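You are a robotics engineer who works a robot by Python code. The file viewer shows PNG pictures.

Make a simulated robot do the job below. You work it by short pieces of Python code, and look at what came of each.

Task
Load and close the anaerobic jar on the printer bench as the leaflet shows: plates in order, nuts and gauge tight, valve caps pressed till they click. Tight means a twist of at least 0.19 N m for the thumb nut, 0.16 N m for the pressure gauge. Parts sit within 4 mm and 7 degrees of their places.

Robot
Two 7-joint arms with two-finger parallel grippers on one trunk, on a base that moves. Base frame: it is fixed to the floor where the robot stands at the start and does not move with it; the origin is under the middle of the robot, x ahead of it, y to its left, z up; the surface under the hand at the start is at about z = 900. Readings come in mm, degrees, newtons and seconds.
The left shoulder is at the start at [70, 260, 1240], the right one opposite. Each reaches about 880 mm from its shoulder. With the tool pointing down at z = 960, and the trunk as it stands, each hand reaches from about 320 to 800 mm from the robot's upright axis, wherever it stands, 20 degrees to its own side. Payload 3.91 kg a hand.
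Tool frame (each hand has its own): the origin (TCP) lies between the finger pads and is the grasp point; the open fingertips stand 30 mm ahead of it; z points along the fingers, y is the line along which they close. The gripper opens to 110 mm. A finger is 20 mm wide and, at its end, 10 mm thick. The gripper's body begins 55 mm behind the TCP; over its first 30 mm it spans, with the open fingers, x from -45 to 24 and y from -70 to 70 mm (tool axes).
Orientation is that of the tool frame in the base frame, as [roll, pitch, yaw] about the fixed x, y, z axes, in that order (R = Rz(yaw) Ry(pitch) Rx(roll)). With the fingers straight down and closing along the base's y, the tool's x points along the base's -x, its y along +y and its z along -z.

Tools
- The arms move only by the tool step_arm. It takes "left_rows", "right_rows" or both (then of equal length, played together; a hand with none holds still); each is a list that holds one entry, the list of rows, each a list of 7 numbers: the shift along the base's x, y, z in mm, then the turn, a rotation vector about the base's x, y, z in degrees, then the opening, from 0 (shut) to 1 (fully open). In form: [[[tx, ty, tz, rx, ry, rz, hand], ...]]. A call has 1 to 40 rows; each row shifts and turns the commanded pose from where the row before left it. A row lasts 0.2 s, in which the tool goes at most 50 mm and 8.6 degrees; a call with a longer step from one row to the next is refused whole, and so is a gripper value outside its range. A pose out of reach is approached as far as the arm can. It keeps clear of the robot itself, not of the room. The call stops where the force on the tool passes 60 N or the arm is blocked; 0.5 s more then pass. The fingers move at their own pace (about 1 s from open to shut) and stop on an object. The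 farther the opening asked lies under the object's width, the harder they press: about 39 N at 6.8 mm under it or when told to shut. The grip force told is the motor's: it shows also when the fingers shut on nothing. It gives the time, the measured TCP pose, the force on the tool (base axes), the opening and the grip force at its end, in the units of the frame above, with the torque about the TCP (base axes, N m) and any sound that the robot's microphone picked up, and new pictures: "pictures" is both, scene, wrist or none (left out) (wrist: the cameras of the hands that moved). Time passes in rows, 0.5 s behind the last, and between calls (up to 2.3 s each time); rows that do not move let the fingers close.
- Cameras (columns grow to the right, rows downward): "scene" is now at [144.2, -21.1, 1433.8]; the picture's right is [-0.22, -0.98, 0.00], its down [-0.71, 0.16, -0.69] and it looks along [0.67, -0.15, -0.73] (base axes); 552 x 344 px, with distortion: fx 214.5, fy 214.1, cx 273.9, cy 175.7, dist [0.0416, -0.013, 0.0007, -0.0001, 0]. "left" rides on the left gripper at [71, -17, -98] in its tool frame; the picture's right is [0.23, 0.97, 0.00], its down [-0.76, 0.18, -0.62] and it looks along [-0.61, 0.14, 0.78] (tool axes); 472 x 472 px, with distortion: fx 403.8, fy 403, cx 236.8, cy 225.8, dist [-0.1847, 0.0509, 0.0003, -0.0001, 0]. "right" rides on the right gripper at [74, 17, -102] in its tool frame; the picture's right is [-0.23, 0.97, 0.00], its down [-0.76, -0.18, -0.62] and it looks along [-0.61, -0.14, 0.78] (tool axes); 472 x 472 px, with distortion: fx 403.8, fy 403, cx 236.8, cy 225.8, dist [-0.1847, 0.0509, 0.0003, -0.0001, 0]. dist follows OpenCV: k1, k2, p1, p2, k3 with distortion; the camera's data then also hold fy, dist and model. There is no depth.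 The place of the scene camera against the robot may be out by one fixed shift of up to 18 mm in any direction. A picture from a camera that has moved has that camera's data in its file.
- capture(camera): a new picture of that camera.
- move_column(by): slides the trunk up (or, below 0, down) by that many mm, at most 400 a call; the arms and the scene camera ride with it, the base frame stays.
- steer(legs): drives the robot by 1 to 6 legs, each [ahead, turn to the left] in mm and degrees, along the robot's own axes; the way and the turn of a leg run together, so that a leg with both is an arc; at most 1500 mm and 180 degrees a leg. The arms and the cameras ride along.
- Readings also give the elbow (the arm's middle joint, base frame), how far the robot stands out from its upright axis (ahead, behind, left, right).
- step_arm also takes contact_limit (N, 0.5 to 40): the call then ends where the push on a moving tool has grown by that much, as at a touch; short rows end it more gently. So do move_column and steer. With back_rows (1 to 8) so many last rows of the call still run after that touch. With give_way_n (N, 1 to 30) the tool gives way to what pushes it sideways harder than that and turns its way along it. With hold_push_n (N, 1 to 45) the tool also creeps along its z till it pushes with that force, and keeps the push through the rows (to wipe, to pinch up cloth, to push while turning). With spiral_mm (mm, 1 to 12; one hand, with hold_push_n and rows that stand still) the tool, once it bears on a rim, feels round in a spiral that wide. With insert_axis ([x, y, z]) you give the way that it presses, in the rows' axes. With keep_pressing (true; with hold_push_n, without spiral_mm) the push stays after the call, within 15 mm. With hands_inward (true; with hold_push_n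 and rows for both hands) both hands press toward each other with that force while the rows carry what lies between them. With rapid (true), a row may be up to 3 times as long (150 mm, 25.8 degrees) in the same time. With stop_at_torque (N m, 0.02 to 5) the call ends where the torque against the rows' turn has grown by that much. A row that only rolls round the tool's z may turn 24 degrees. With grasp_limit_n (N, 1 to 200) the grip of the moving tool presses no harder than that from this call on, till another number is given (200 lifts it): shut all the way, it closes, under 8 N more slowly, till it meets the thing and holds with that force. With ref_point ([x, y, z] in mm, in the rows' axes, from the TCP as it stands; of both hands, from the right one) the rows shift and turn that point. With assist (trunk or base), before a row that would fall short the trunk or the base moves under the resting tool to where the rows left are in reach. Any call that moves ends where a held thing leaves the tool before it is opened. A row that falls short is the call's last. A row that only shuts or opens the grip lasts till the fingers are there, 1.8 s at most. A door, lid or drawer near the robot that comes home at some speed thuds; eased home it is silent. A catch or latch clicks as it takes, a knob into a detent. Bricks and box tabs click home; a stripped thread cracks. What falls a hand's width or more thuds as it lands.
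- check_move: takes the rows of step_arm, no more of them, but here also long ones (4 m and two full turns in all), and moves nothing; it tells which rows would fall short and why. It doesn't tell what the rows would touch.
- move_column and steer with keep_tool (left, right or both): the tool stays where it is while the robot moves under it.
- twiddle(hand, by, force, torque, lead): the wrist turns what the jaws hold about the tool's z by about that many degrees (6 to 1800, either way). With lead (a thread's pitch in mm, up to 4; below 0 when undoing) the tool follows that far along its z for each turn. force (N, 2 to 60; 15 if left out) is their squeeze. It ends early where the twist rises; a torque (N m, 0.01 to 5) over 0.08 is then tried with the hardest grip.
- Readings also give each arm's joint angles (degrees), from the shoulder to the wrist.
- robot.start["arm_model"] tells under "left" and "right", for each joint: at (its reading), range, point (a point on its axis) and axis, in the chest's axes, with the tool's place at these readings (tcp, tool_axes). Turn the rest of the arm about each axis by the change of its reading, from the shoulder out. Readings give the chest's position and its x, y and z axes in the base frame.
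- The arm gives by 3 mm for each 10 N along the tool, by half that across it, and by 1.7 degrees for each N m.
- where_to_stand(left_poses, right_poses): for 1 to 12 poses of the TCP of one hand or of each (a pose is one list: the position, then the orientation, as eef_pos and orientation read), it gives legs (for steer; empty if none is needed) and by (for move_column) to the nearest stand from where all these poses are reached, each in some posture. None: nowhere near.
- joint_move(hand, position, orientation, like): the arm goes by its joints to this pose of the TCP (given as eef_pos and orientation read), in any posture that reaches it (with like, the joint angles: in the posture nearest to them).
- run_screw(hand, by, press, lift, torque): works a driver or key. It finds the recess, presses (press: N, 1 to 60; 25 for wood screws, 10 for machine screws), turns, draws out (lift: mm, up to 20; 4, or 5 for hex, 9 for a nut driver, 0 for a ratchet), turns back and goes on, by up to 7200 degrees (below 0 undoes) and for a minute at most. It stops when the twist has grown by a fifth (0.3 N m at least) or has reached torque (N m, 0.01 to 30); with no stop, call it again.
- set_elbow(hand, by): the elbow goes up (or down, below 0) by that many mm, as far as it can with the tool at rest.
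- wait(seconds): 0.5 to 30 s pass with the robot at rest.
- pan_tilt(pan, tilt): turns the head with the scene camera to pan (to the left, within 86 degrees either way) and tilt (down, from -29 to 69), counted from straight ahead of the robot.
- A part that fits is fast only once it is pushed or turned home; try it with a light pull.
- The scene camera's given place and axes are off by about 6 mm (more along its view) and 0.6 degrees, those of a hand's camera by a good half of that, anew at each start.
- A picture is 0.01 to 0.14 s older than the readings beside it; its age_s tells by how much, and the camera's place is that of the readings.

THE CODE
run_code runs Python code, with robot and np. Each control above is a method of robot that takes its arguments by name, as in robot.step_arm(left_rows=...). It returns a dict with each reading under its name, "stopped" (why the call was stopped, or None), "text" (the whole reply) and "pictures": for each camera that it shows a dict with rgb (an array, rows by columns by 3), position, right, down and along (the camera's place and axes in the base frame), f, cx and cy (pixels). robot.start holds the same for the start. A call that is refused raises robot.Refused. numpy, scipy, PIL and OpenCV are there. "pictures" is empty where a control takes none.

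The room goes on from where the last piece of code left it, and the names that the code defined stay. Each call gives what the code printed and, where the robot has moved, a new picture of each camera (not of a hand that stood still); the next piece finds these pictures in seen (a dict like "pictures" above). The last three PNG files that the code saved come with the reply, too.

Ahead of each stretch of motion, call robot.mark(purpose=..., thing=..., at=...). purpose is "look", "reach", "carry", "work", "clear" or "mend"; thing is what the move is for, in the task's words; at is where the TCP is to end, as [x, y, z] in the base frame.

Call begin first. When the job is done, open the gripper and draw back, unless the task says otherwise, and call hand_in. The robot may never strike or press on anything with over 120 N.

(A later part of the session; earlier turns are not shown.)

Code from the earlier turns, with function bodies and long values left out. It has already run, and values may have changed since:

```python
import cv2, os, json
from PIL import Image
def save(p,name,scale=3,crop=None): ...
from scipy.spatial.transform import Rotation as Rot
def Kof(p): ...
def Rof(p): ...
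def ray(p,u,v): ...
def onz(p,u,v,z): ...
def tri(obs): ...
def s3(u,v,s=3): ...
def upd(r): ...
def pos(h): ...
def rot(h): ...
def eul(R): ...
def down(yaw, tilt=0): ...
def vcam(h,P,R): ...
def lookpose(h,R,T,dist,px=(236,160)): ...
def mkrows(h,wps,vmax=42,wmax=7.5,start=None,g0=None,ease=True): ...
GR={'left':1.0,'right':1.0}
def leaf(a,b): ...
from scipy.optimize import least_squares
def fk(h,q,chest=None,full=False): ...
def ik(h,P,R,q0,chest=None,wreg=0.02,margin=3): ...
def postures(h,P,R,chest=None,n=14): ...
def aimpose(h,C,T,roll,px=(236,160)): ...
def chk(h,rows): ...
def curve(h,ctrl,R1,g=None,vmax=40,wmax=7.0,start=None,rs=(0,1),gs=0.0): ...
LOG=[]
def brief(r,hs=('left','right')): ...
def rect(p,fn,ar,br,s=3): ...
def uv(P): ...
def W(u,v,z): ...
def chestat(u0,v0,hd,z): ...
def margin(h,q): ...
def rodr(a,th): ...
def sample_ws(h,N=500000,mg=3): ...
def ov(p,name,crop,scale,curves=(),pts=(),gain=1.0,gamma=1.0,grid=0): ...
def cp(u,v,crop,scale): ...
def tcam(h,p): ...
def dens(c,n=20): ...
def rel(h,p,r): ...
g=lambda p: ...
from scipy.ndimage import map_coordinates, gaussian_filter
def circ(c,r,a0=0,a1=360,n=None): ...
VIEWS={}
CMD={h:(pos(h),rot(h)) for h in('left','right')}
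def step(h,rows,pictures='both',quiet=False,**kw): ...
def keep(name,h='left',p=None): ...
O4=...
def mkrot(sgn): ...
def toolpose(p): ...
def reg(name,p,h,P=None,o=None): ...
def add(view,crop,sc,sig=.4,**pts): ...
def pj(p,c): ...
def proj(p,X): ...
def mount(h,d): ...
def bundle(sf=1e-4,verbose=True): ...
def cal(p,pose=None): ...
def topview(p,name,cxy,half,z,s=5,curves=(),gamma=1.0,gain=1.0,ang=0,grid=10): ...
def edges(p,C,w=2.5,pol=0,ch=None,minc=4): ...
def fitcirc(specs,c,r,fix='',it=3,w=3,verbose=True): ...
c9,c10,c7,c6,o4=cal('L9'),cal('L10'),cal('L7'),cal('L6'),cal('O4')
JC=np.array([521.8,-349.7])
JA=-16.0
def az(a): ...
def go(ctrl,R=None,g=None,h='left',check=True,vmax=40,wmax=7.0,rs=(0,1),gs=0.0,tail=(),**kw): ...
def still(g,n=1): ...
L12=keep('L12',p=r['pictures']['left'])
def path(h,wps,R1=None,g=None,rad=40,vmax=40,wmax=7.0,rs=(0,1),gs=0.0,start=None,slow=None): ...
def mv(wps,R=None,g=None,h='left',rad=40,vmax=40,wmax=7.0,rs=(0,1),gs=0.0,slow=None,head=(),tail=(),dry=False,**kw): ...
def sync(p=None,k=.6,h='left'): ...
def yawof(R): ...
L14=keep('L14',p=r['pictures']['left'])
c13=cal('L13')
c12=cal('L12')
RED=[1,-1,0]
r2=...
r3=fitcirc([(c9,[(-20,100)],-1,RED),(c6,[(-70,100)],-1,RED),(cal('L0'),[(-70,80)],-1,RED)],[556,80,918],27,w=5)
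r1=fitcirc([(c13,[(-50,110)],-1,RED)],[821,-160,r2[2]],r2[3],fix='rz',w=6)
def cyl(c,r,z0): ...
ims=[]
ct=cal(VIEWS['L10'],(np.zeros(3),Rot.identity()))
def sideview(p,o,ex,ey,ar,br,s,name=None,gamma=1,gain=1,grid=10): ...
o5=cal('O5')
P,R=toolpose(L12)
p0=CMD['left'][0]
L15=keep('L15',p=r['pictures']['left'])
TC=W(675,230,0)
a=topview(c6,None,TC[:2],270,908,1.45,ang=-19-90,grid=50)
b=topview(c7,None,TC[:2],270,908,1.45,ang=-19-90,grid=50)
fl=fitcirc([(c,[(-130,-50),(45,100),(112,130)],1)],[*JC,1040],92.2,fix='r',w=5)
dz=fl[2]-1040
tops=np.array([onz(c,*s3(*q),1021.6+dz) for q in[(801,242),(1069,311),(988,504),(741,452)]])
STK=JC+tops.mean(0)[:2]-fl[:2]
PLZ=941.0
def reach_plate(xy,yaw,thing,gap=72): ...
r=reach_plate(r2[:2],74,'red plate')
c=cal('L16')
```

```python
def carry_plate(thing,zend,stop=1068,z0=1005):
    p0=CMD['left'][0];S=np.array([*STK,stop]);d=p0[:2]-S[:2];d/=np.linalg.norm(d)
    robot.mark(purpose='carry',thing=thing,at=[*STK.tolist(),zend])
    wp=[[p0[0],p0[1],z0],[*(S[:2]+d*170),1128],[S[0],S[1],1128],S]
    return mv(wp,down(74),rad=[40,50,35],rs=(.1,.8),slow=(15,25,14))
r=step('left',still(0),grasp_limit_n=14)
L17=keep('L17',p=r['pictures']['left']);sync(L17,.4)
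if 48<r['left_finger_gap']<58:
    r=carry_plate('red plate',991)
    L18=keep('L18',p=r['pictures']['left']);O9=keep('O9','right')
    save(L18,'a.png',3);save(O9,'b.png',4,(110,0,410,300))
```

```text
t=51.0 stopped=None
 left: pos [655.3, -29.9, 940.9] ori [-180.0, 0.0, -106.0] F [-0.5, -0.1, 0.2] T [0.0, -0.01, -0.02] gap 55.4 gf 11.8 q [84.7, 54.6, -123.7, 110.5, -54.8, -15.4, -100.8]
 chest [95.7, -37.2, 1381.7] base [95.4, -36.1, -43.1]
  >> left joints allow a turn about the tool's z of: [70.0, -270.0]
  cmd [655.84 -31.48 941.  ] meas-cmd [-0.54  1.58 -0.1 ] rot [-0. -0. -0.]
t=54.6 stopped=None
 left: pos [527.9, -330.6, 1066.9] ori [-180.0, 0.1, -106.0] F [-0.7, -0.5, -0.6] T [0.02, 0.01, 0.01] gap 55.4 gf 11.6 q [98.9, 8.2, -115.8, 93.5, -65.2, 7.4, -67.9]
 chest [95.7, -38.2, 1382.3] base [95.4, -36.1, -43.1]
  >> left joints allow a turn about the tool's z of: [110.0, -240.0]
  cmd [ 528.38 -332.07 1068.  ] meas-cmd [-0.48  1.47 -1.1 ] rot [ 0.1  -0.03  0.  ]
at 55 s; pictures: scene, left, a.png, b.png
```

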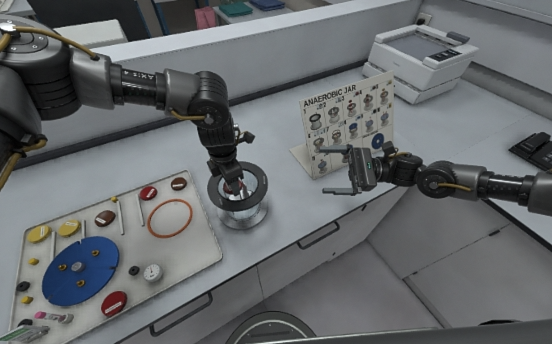

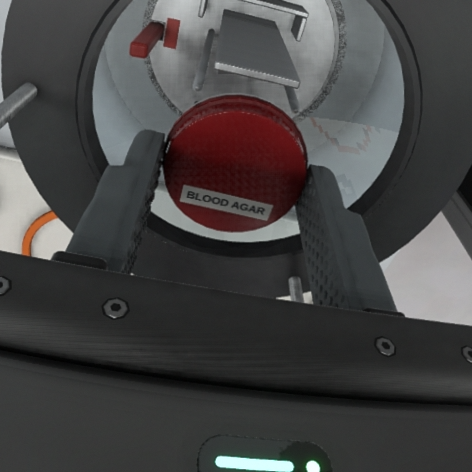

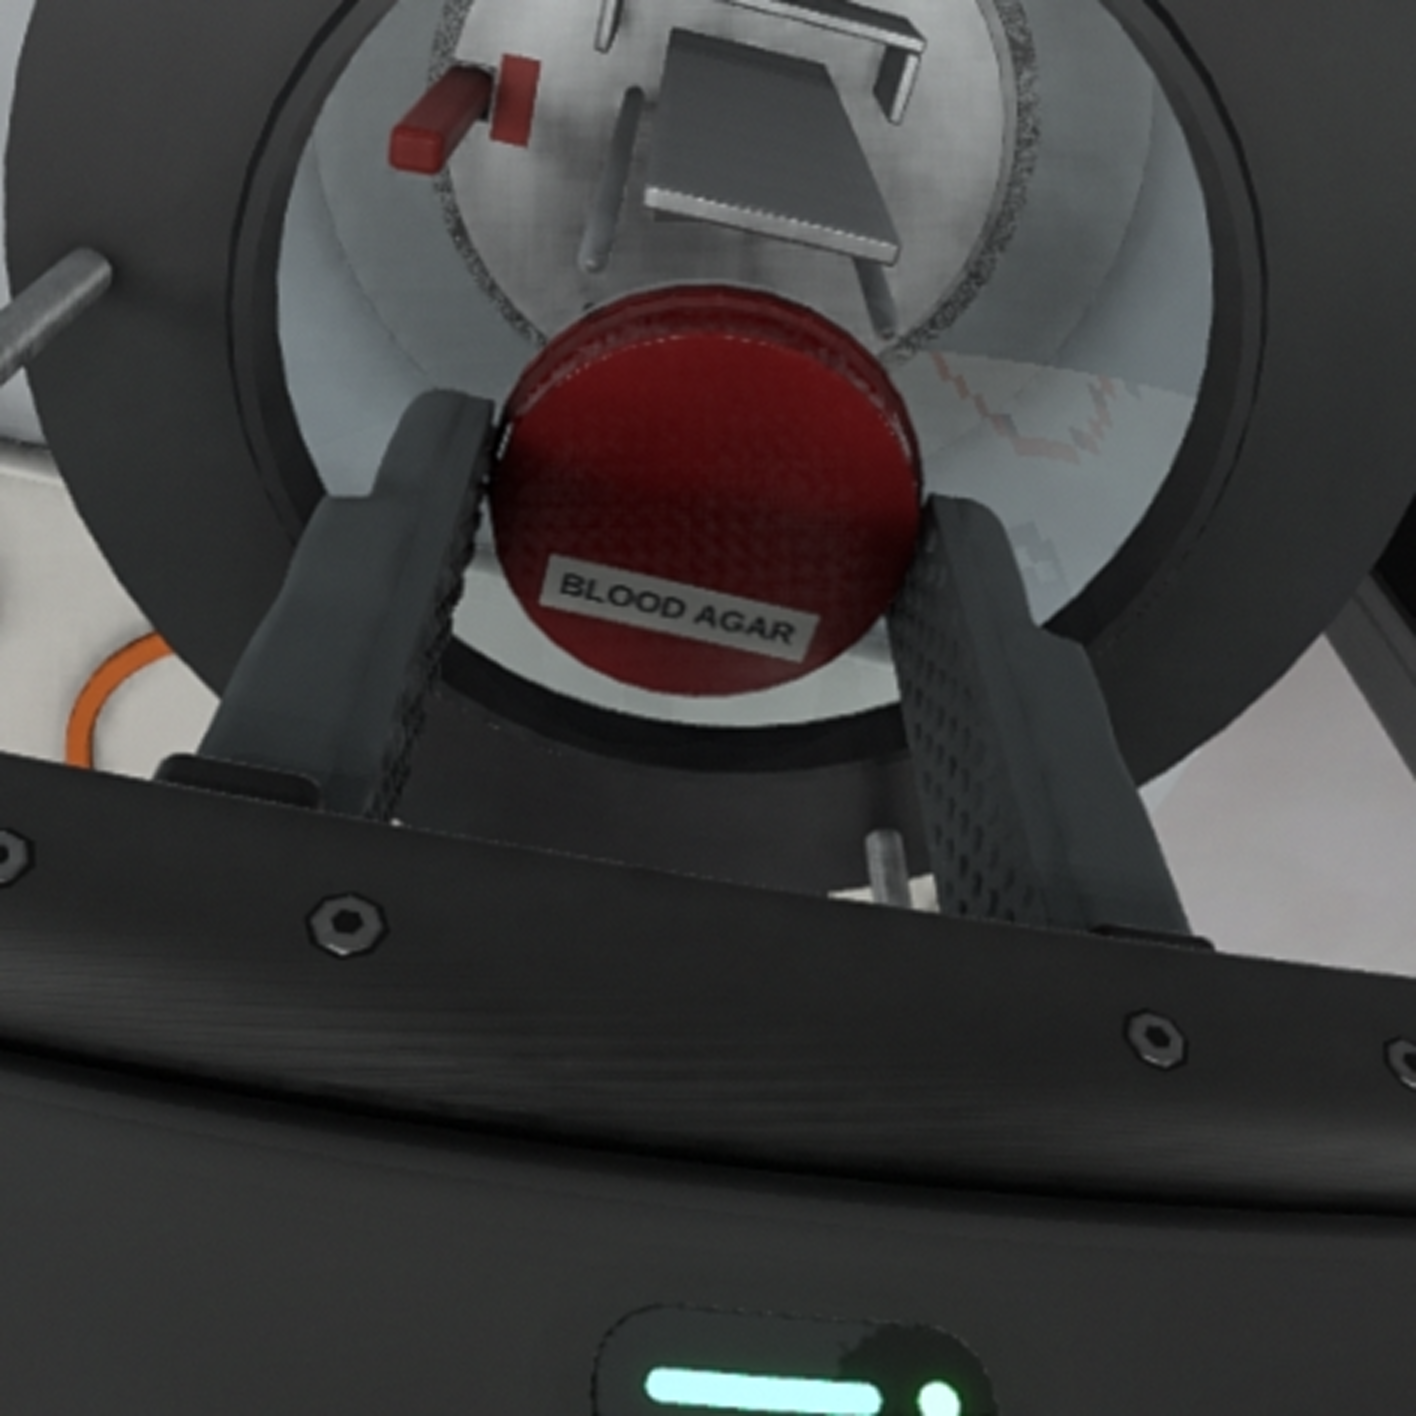

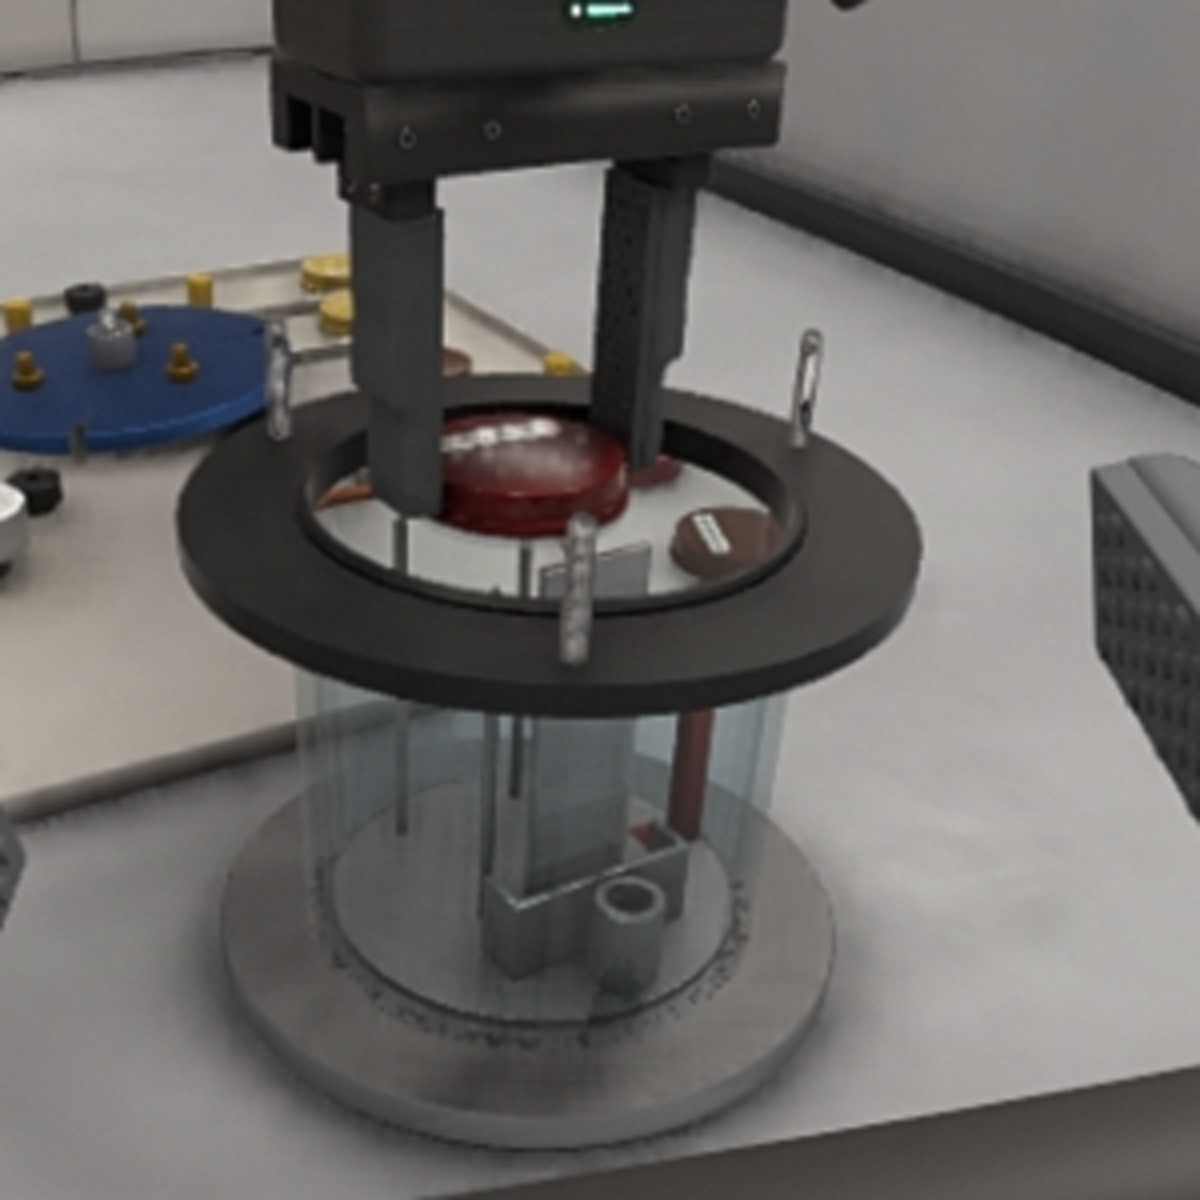

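```python
def occ_mask(c,extra=()):
    """pixels hidden by the hand (and by extra point clouds in the base frame)"""
    P,R=c['tcp'];m=np.zeros((472,472),np.uint8);g=c['gap']/2
    def hull(X): cv2.fillConvexPoly(m,cv2.convexHull(np.round(proj(c,X)).astype(np.int32)),1)
    for s in(-1,1):
        for (z0,z1,t) in((-2,31,11.5),(-20,4,16),(-42,-20,18)):
            hull(P+R.apply([[x,s*(g+y),z] for x in(-11.5,11.5) for y in(0,t) for z in(z0,z1)]))
    cv2.fillConvexPoly(m,np.array([[0,248],[236,291],[471,322],[471,471],[0,471]]),1)
    for X in extra: hull(X)
    return cv2.dilate(m,np.ones((7,7),np.uint8))
def runs(ok):
    i=np.flatnonzero(np.diff(np.r_[0,ok.astype(int),0]));return [(a,b) for a,b in zip(i[::2],i[1::2]) if b-a>=3]
def visedges(c,cen,r,side,pol,ch,mask,w):
    C=circ(cen,r,0,358,180);n=(C-cen)/r;d=c['position']-C;nd=np.sum(n*d,1)/np.linalg.norm(d,axis=1)
    q=proj(c,C);ok=(q>5).all(1)&(q<466).all(1)&(((C-c['position'])@c['along'])/np.linalg.norm(d,axis=1)>.72)
    qi=np.clip(np.round(q).astype(int),0,471)
    if mask is not None: ok&=mask[qi[:,1],qi[:,0]]==0
    if side: ok&=nd*side>.02
    im=np.asarray(c['rgb']).astype(np.float32)@np.array(ch if ch is not None else [.33,.34,.33],np.float32)
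    tg_=np.roll(q,-1,0)-np.roll(q,1,0);nr=np.c_[tg_[:,1],-tg_[:,0]];nr/=np.linalg.norm(nr,axis=1)[:,None]
    nr*=np.sign(np.sum(nr*(proj(c,C+n)-q),1))[:,None]
    s=np.arange(-w,w+.01,.1);out=[]
    for k in np.flatnonzero(ok):
        S=q[k]+s[:,None]*nr[k];tt=np.array([-nr[k,1],nr[k,0]])
        val=lambda S:np.mean([map_coordinates(im,[S[:,1]+j*tt[1],S[:,0]+j*tt[0]],order=1,mode='nearest') for j in(-1,0,1)],0)
        gr=val(S+.6*nr[k])-val(S-.6*nr[k]);g2=gr*pol if pol else abs(gr);i=np.argmax(g2)
        if g2[i]>4 and 0<i<len(s)-1:
            wv=np.clip(g2-.6*g2[i],0,None)*(abs(s-s[i])<1.2);out.append(q[k]+nr[k]*(wv@s/wv.sum()))
    return np.array(out).reshape(-1,2)
def cres(c,pts,cen,r):
    if len(pts)==0: return np.zeros(0)
    n=cv2.undistortPointsIter(pts[:,None,:],Kof(c),np.array(c['dist'],float),None,None,(3,30,1e-8))[:,0];d=np.c_[n,np.ones(len(n))]@Rof(c)
    o=c['position'];X=o+d*((cen[2]-o[2])/d[:,2])[:,None];rad=X[:,:2]-cen[:2];rr=np.linalg.norm(rad,axis=1)
    u_=np.c_[rad/rr[:,None],0*rr];nn=np.cross(np.c_[-u_[:,1],u_[:,0],0*rr],d);nn/=np.linalg.norm(nn,axis=1)[:,None]
    return (rr-r)*abs(np.sum(nn*u_,1))/np.linalg.norm(X-o,axis=1)*c['f']
def fitmodel(c,model,X0,mask=None,sz=None,w=5,verbose=True,name=''):
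    """model: list of (dz,r,side,pol,ch) about one upright axis; returns its fitted origin. sz: prior on z"""
    X0=np.array(X0,float);X=X0.copy()
    for it in range(3):
        E=[visedges(c,X+[0,0,m[0]],m[1],m[2],m[3],m[4],mask,w if it==0 else 2.2) for m in model]
        f=lambda x:np.concatenate([cres(c,e,x+[0,0,m[0]],m[1]) for e,m in zip(E,model)]+([np.full(25,(x[2]-X0[2])/sz*.3)] if sz else []))
        s=least_squares(f,X,loss='cauchy',f_scale=1.5 if it==0 else .5);X=s.x
    if verbose: print(name,'fit',X,'n',[len(e) for e in E],'med',[round(float(np.median(cres(c,e,X+[0,0,m[0]],m[1]))),2) if len(e) else None for e,m in zip(E,model)],'mad',round(float(np.median(abs(s.fun))),2))
    return X
JAR=[(0,92.2,-1,1,None),(3.4,60.5,1,-1,None),(-8,60.5,-1,-1,None)]
for n in('L15','L14','L18'):
    c=cal(n);P,R=c['tcp'];fitmodel(c,JAR,[*JC,1039],occ_mask(c,[circ(P-[0,0,22],28),circ(P-[0,0,36],28)] if n=='L18' else ()),name=n)
PLATE=[(0,27.2,-1,-1,RED),(-13.5,27.7,1,-1,RED)]
c=cal('L18');P,R=c['tcp'];print(P)
pl=fitmodel(c,PLATE,P-[0,0,22.4],occ_mask(c),name='plate')
print([onz(c,*s3(*q),1020.6) for q in[(592,265),(891,335)]],[np.array([*STK,0])+24.25*az(JA-90)+s*20.3*az(JA) for s in(1,-1)])
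ov(c,'a.png',(0,0,472,320),3,[circ(pl,27.2),circ(pl-[0,0,13.5],27.7)],gamma=.7)
```

```text
L15 fit [ 522.8  -349.2  1038.33] n [96, 31, 91] med [0.18, -0.18, -0.29] mad 0.24
L14 fit [ 521.71 -349.75 1038.61] n [26, 42, 78] med [0.33, -0.0, -0.2] mad 0.19
L18 fit [ 521.68 -348.35 1038.27] n [32, 0, 98] med [0.59, None, -0.12] mad 0.18
[ 528.21 -332.04 1067.63]
plate fit [ 527.82 -332.14 1042.98] n [70, 57] med [-0.02, 0.23] mad 0.21
[array([ 541.21, -360.09, 1020.6 ]), array([ 501.82, -348.5 , 1020.6 ])] [array([ 541.21, -360.98,    0.  ]), array([ 502.18, -349.79,    0.  ])]
at 55 s; pictures: a.png
```

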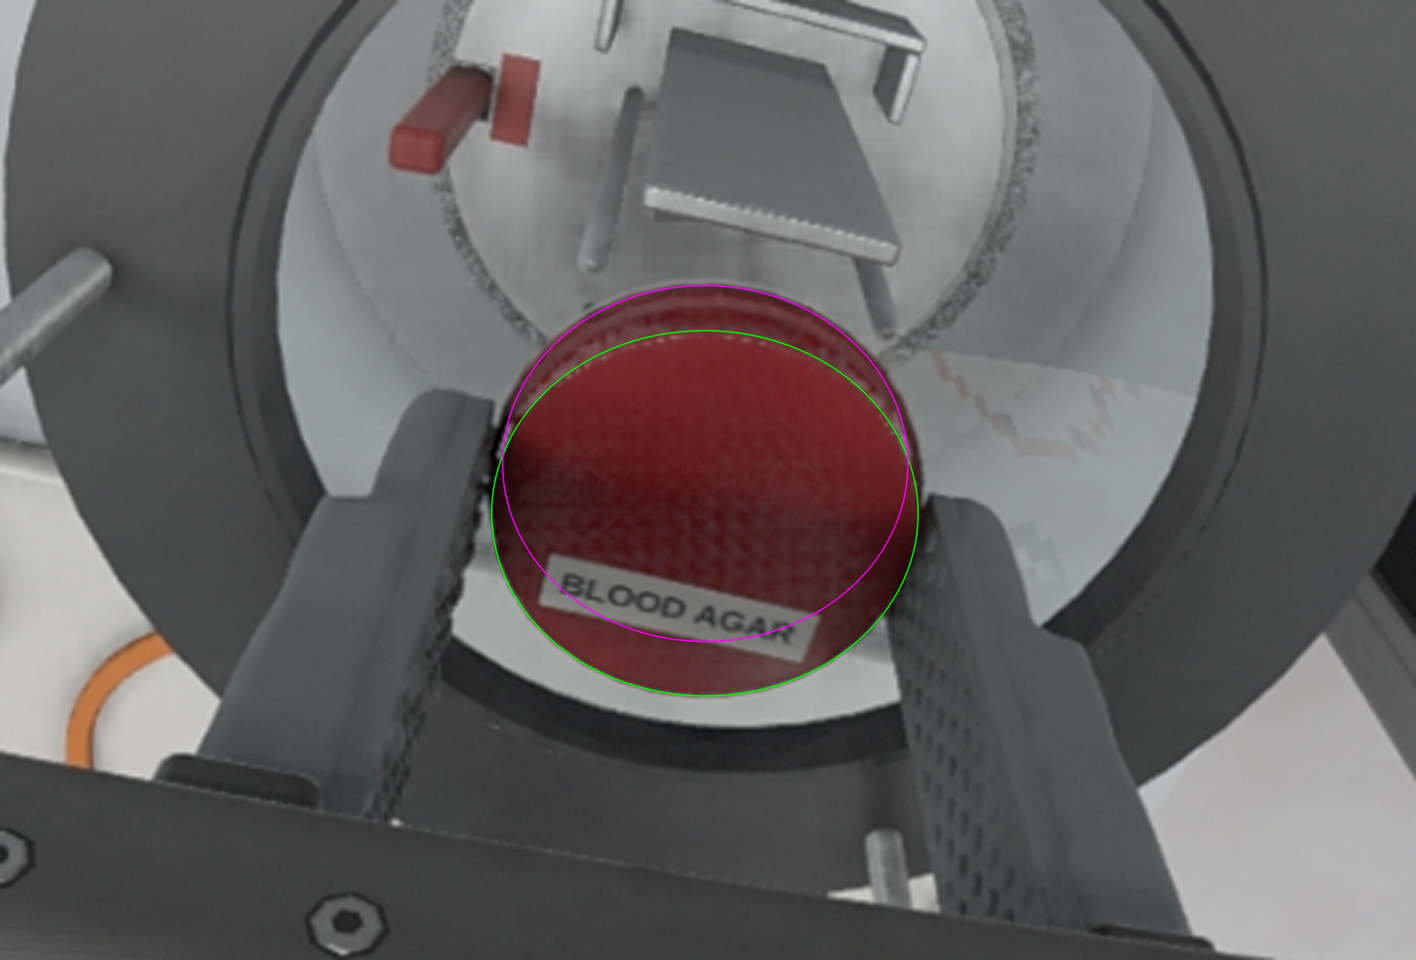

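```python
sync(VIEWS['L18'],.6)
def lower(dxy,zend,lim=3.5,h='left',fine=4,**kw):
    D=CMD[h][0][2]-zend;g=GR[h];rows=[[float(dxy[0]),float(dxy[1]),-min(4,D/2),0,0,0,g]];D-=min(4,D/2)
    nf=int(min(fine,D//2.5));D-=2.5*nf
    if D>0: n=int(np.ceil(D/14));rows+=[[0,0,-D/n,0,0,0,g]]*n
    rows+=[[0,0,-2.5,0,0,0,g]]*nf
    r=step(h,rows,contact_limit=lim,**kw)
    if r['stopped']: CMD[h]=(np.array([*CMD[h][0][:2],pos(h)[2]]),CMD[h][1])
    return r
r=lower((.5,1.2),990.5,fine=2)
L19=keep('L19',p=r['pictures']['left']);O10=keep('O10','right')
save(L19,'a.png',3);save(O10,'b.png',4,(110,0,410,300))
```

```text
t=58.3 stopped=None
 left: pos [528.0, -331.2, 991.3] ori [-180.0, 0.1, -106.0] F [-0.1, -0.8, 0.5] T [0.01, -0.02, -0.02] gap 55.4 gf 11.4 q [90.6, 6.5, -119.5, 87.1, -60.8, 2.1, -71.8]
 chest [95.6, -38.1, 1382.3] base [95.4, -36.1, -43.1]
  >> left joints allow a turn about the tool's z of: [110.0, -250.0]
  cmd [ 528.78 -330.86  990.5 ] meas-cmd [-0.78 -0.34  0.8 ] rot [ 0.02 -0.04 -0.01]
at 58 s; pictures: scene, left, a.png, b.png
```

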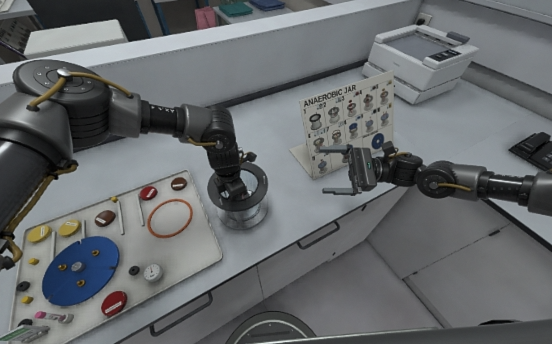

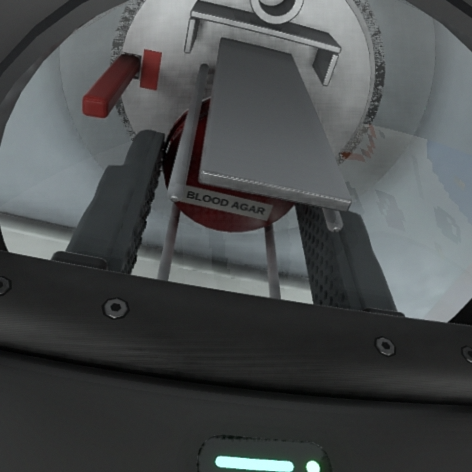

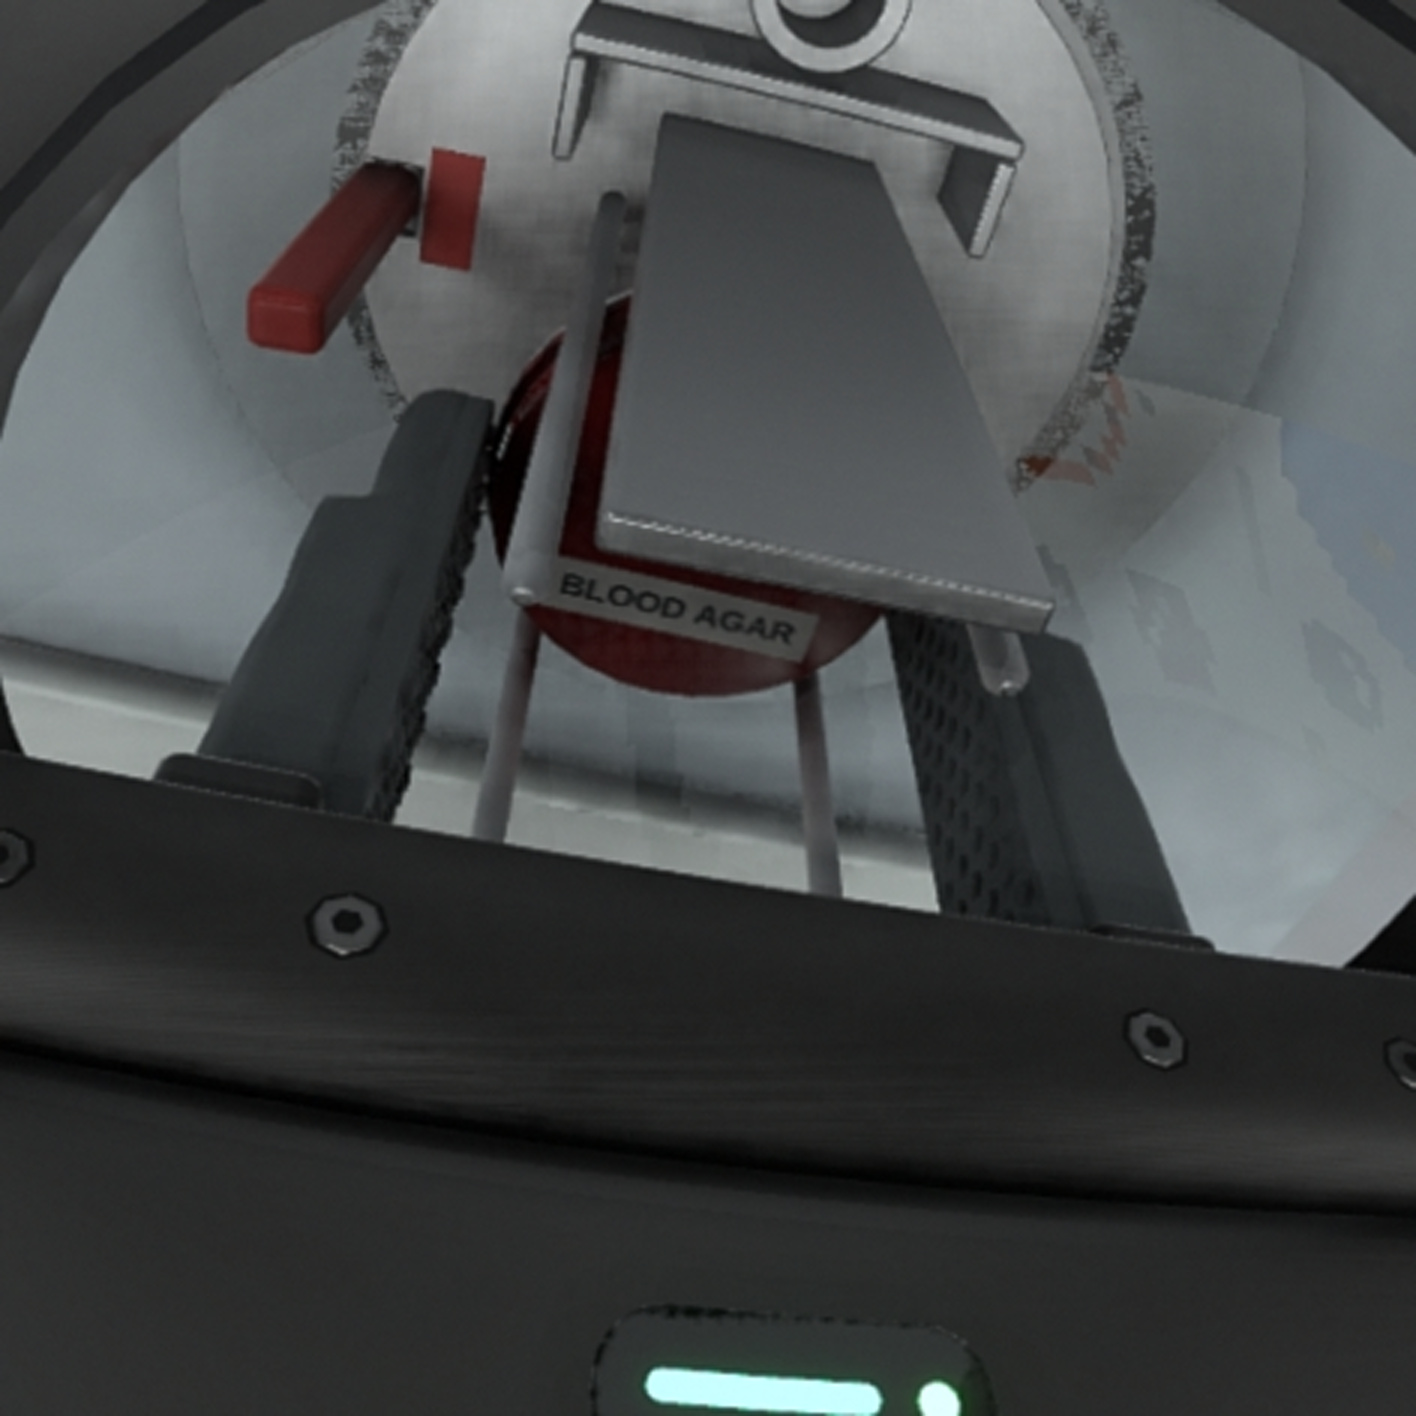

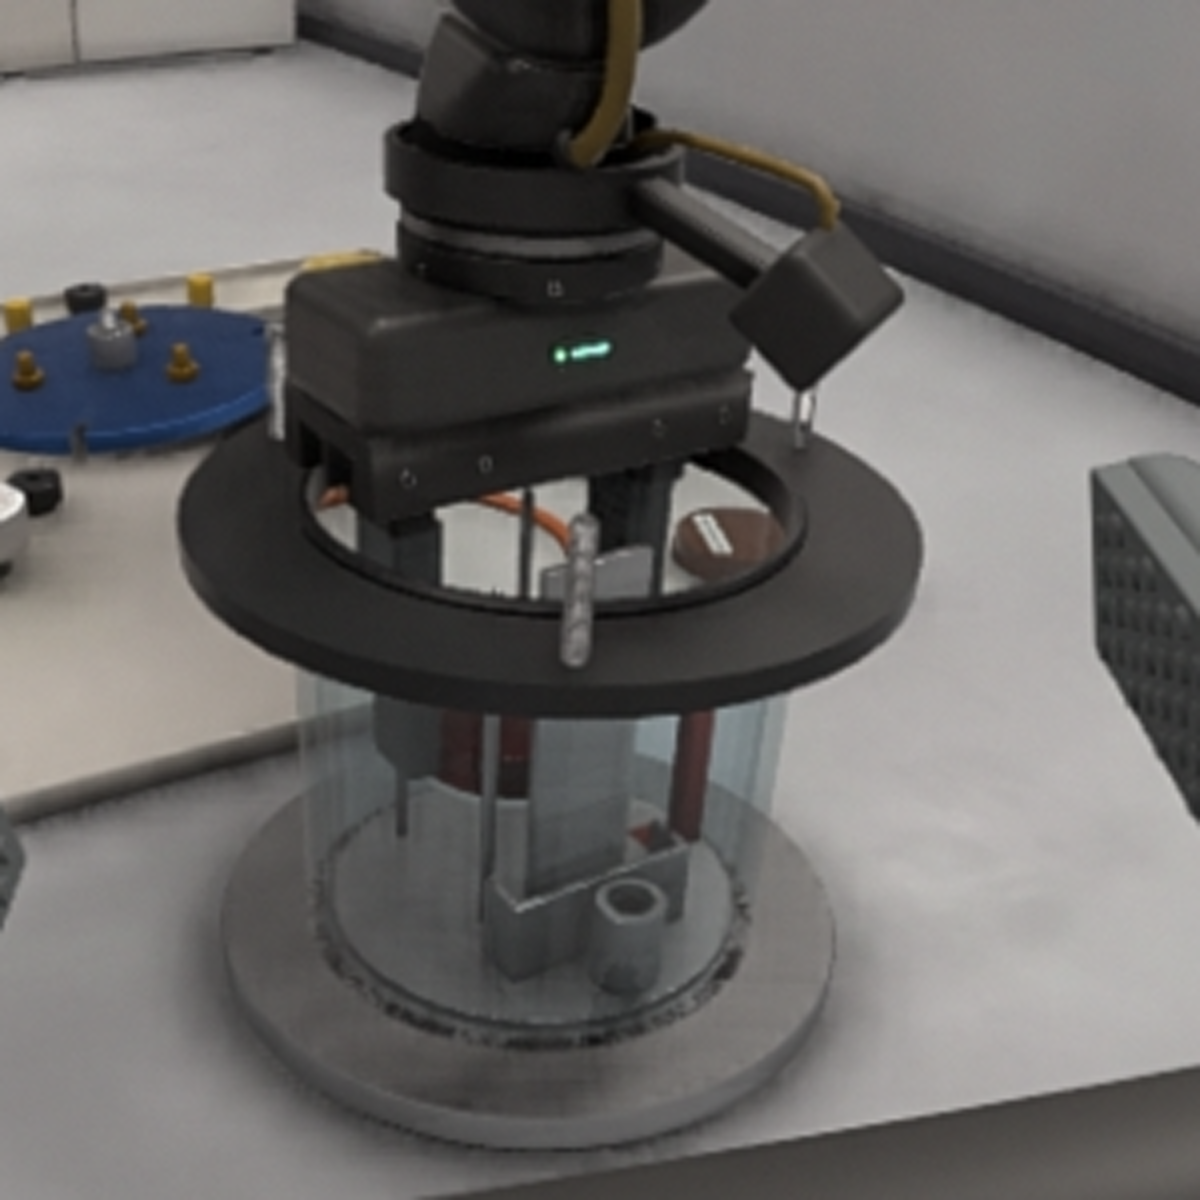

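```python
robot.mark(purpose='clear',thing='red plate',at=[*STK.tolist(),1115])
r=step('left',still(61/110))
L20=keep('L20',p=r['pictures']['left']);O11=keep('O11','right')
def stackview(n,name='b.png'):
    o=cal(keep('Ox','right'));cur=[circ([*STK,918+13.5*n],27.5)]
    a=ov(o,None,(170,110,330,280),5,gamma=.8);b=ov(o,None,(170,110,330,280),5,cur,gamma=.8);Image.fromarray(np.hstack([a,b])).save(name)
stackview(1)
```

```text
t=58.9 stopped=None
 left: pos [528.1, -331.3, 991.0] ori [-180.0, 0.1, -106.0] F [0.3, 0.3, 0.2] T [0.03, -0.05, 0.01] gap 61.5 gf 0.2 q [90.6, 6.4, -119.5, 87.0, -60.8, 2.1, -71.8]
 chest [95.5, -38.1, 1382.3] base [95.4, -36.1, -43.1]
  >> left joints allow a turn about the tool's z of: [110.0, -250.0]
  cmd [ 528.78 -330.86  990.5 ] meas-cmd [-0.68 -0.44  0.5 ] rot [ 0.02 -0.04 -0.01]
at 59 s; pictures: scene, left, b.png
```

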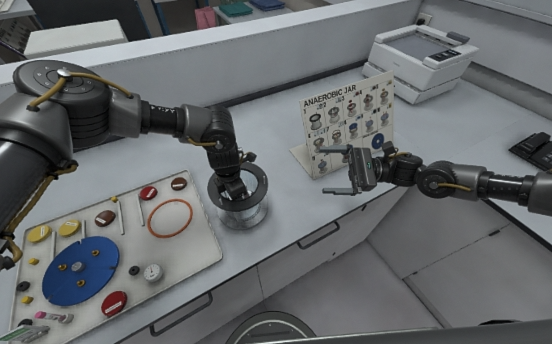

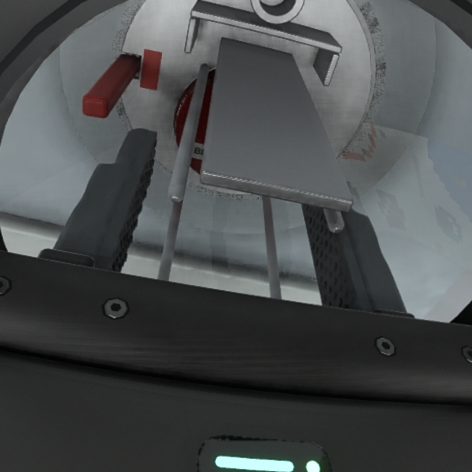

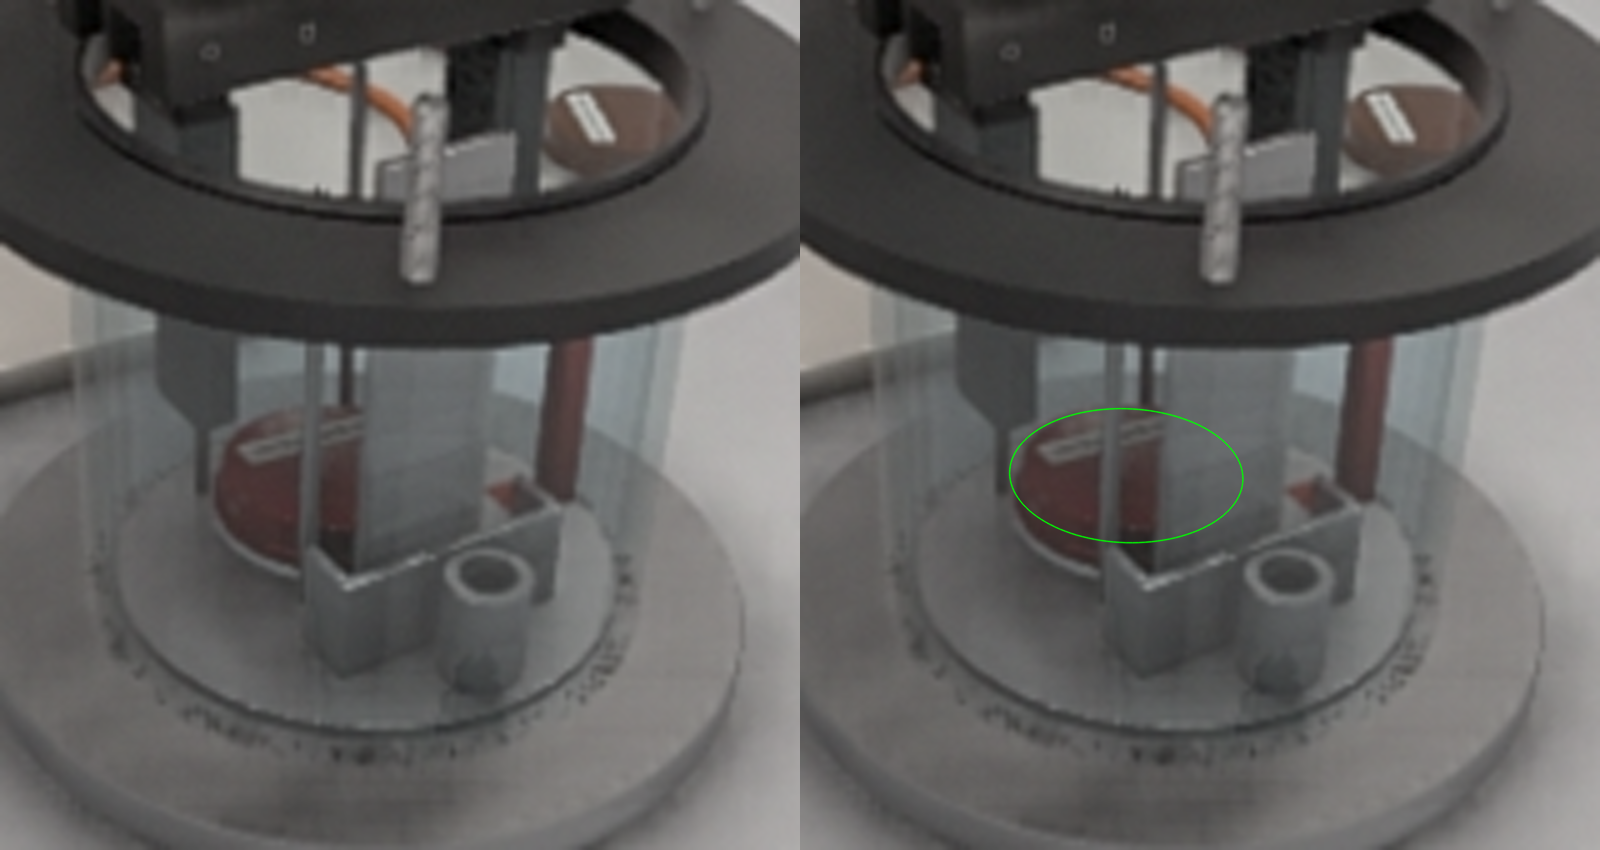

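```python
c15=cal('L15');c16=cal('L16')
BRN=[1,0,-1]
for cc,X in[(c13,[814,-153]),(c15,[814,-153])]: fitmodel(cc,PLATE,[*X,917.8],occ_mask(cc),sz=.1,name='r1')
PL_B=[(0,27.2,-1,1,None),(-13.5,27.7,1,1,None)]
for cc in(c7,c6,c13): fitmodel(cc,PL_B,[768,-246,918],occ_mask(cc),sz=.1,name='b2',w=7)
for cc in(c7,c6): fitmodel(cc,PL_B,[826,-10,918],occ_mask(cc),sz=.1,name='b1',w=7)
ims=[topview(cc,None,[800,-170],100,911,3.8,ang=-20-90,grid=10) for cc in(c13,c7)]
ims+=[topview(cc,None,[552,76],100,911,3.8,ang=-20-90,grid=10) for cc in(c9,c6)]
Image.fromarray(np.vstack([np.hstack(ims[:2]),np.hstack(ims[2:])])).save('a.png')
save(O4,'b.png',10,(60,120,200,215))
```

```text
r1 fit [ 816.18 -151.75  917.79] n [92, 85] med [-0.69, -0.3] mad 0.43
r1 fit [ 816.25 -151.    917.8 ] n [30, 84] med [-0.77, -0.05] mad 0.18
Traceback (most recent call last):
  File "code42", line 6, in <module>
    for cc in(c7,c6,c13): fitmodel(cc,PL_B,[768,-246,918],occ_mask(cc),sz=.1,name='b2',w=7)
                                                          ~~~~~~~~^^^^
  File "code39", line 4, in occ_mask
    P,R=c['tcp'];m=np.zeros((472,472),np.uint8);g=c['gap']/2
                                                  ~^^^^^^^
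KeyError: 'gap'
at 59 s; pictures: none, as the robot has not moved
```

```python
for n in('L0','L6','L7'): VIEWS[n]['gap']=110.3
c7,c6=cal('L7'),cal('L6')
for cc in(c7,c6,c13): fitmodel(cc,PL_B,[768,-246,918],occ_mask(cc),sz=.1,name='b2',w=7)
for cc in(c7,c6): fitmodel(cc,PL_B,[826,-10,918],occ_mask(cc),sz=.1,name='b1',w=7)
ims=[topview(cc,None,[800,-170],100,911,3.8,ang=-20-90,grid=10) for cc in(c13,c7)]
ims+=[topview(cc,None,[552,76],100,911,3.8,ang=-20-90,grid=10) for cc in(c9,c6)]
Image.fromarray(np.vstack([np.hstack(ims[:2]),np.hstack(ims[2:])])).save('a.png')
```

```text
b2 fit [ 769.64 -250.58  918.  ] n [92, 85] med [-0.21, -0.16] mad 0.19
b2 fit [ 770.69 -251.87  918.  ] n [13, 86] med [-0.11, 0.0] mad 0.08
b2 fit [ 770.2  -249.88  918.  ] n [77, 70] med [-0.12, -0.13] mad 0.23
b1 fit [825.27  -7.95 918.  ] n [63, 85] med [-0.14, -0.13] mad 0.14
b1 fit [826.44  -9.15 918.  ] n [25, 85] med [-0.24, -0.01] mad 0.04
at 59 s; pictures: a.png
```

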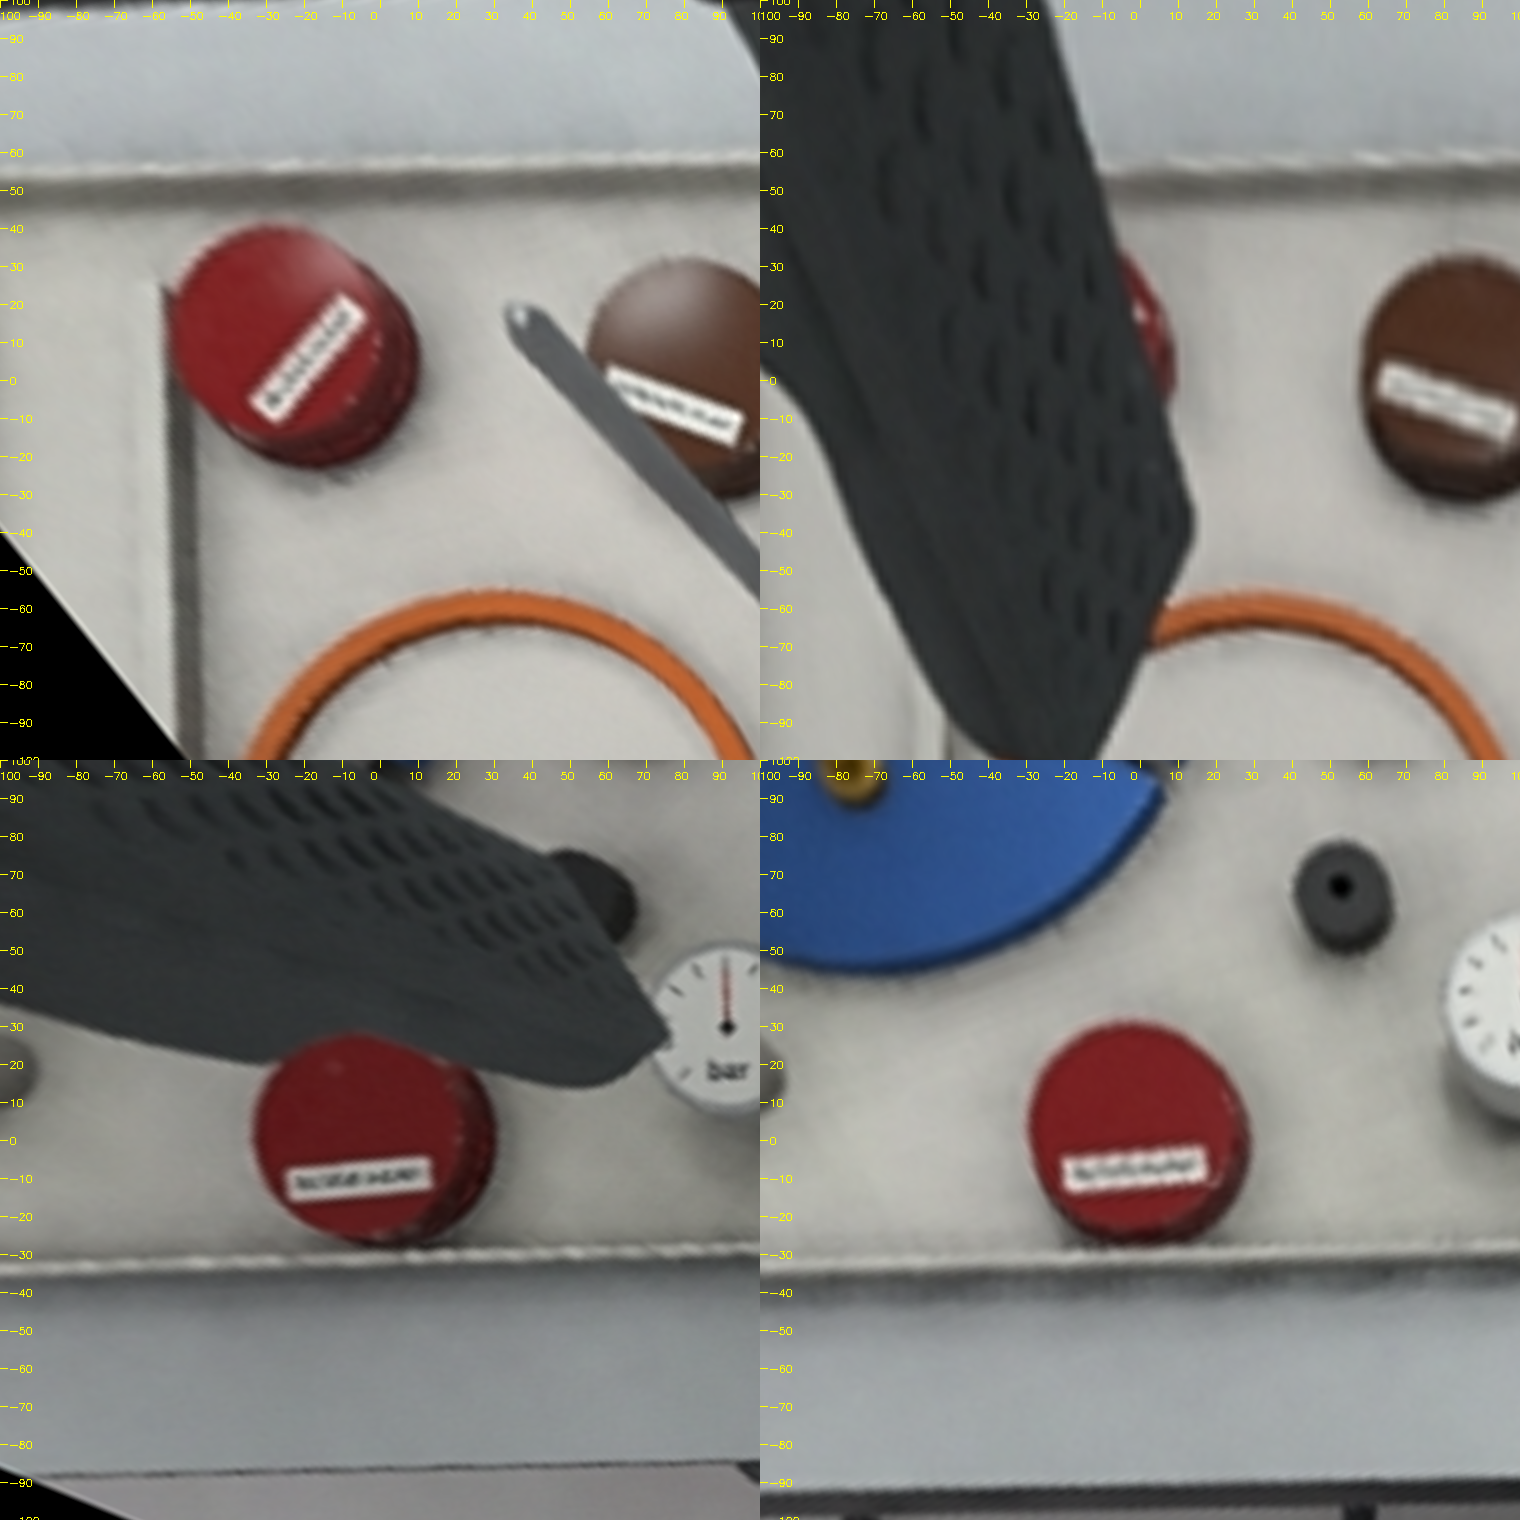

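```python
def out_to(xy,z,yaw,gap,thing,zend,top=1122,mid=150,zv=None,**kw):
    """straight up out of the jar, over the rim and down to a part"""
    p0=CMD['left'][0];G=np.array([xy[0],xy[1],z]);d=G[:2]-p0[:2];d/=np.linalg.norm(d)
    robot.mark(purpose='reach',thing=thing,at=[float(xy[0]),float(xy[1]),zend])
    wp=[[p0[0],p0[1],top],[*(p0[:2]+d*mid),top],[G[0],G[1],zv or z+55],G]
    tot=np.sum(np.linalg.norm(np.diff(np.array([p0]+wp),axis=0),axis=1));s0=(top-p0[2]+20)/tot
    return mv(wp,down(yaw),g=gap/110,rad=[32,50,40],rs=(s0,.88),gs=s0,slow=(25,20,16),**kw)
def seeplate(name,xy,model,z=918,w=7,fn='a.png'):
    p=keep(name,p=LOG[-1]['pictures']['left']);c=cal(name);sync(p,1.0)
    X=fitmodel(c,model,[xy[0],xy[1],z],occ_mask(c),sz=.1,w=w,name=name)
    ov(c,fn,(90,0,400,300),3.5,[circ(X,27.2),circ(X-[0,0,13.5],27.7)],gamma=.8);print('tcp',c['tcp'][0]);return X
r=out_to([816,-151.5],966,71.5,62,'red plate',941.5)
X=seeplate('L21',[816,-151.5],PLATE)
```

```text
t=62.7 stopped=None
 left: pos [815.2, -151.9, 965.6] ori [-179.8, 0.1, -108.5] F [0.4, 0.3, -0.1] T [-0.04, 0.04, 0.0] gap 61.5 gf 0.1 q [87.5, 33.7, -125.3, 62.4, -55.7, 13.9, -121.5]
 chest [95.5, -38.0, 1382.8] base [95.4, -36.1, -43.1]
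  >> left joints allow a turn about the tool's z of: [60.0, -310.0]
  cmd [ 816.  -151.5  966. ] meas-cmd [-0.8 -0.4 -0.4] rot [ 0.03 -0.22 -0.  ]
L21 fit [ 812.3  -154.16  917.97] n [74, 62] med [-0.34, -1.38] mad 0.41
tcp [ 814.67 -151.17  965.58]
at 63 s; pictures: scene, left, a.png
```

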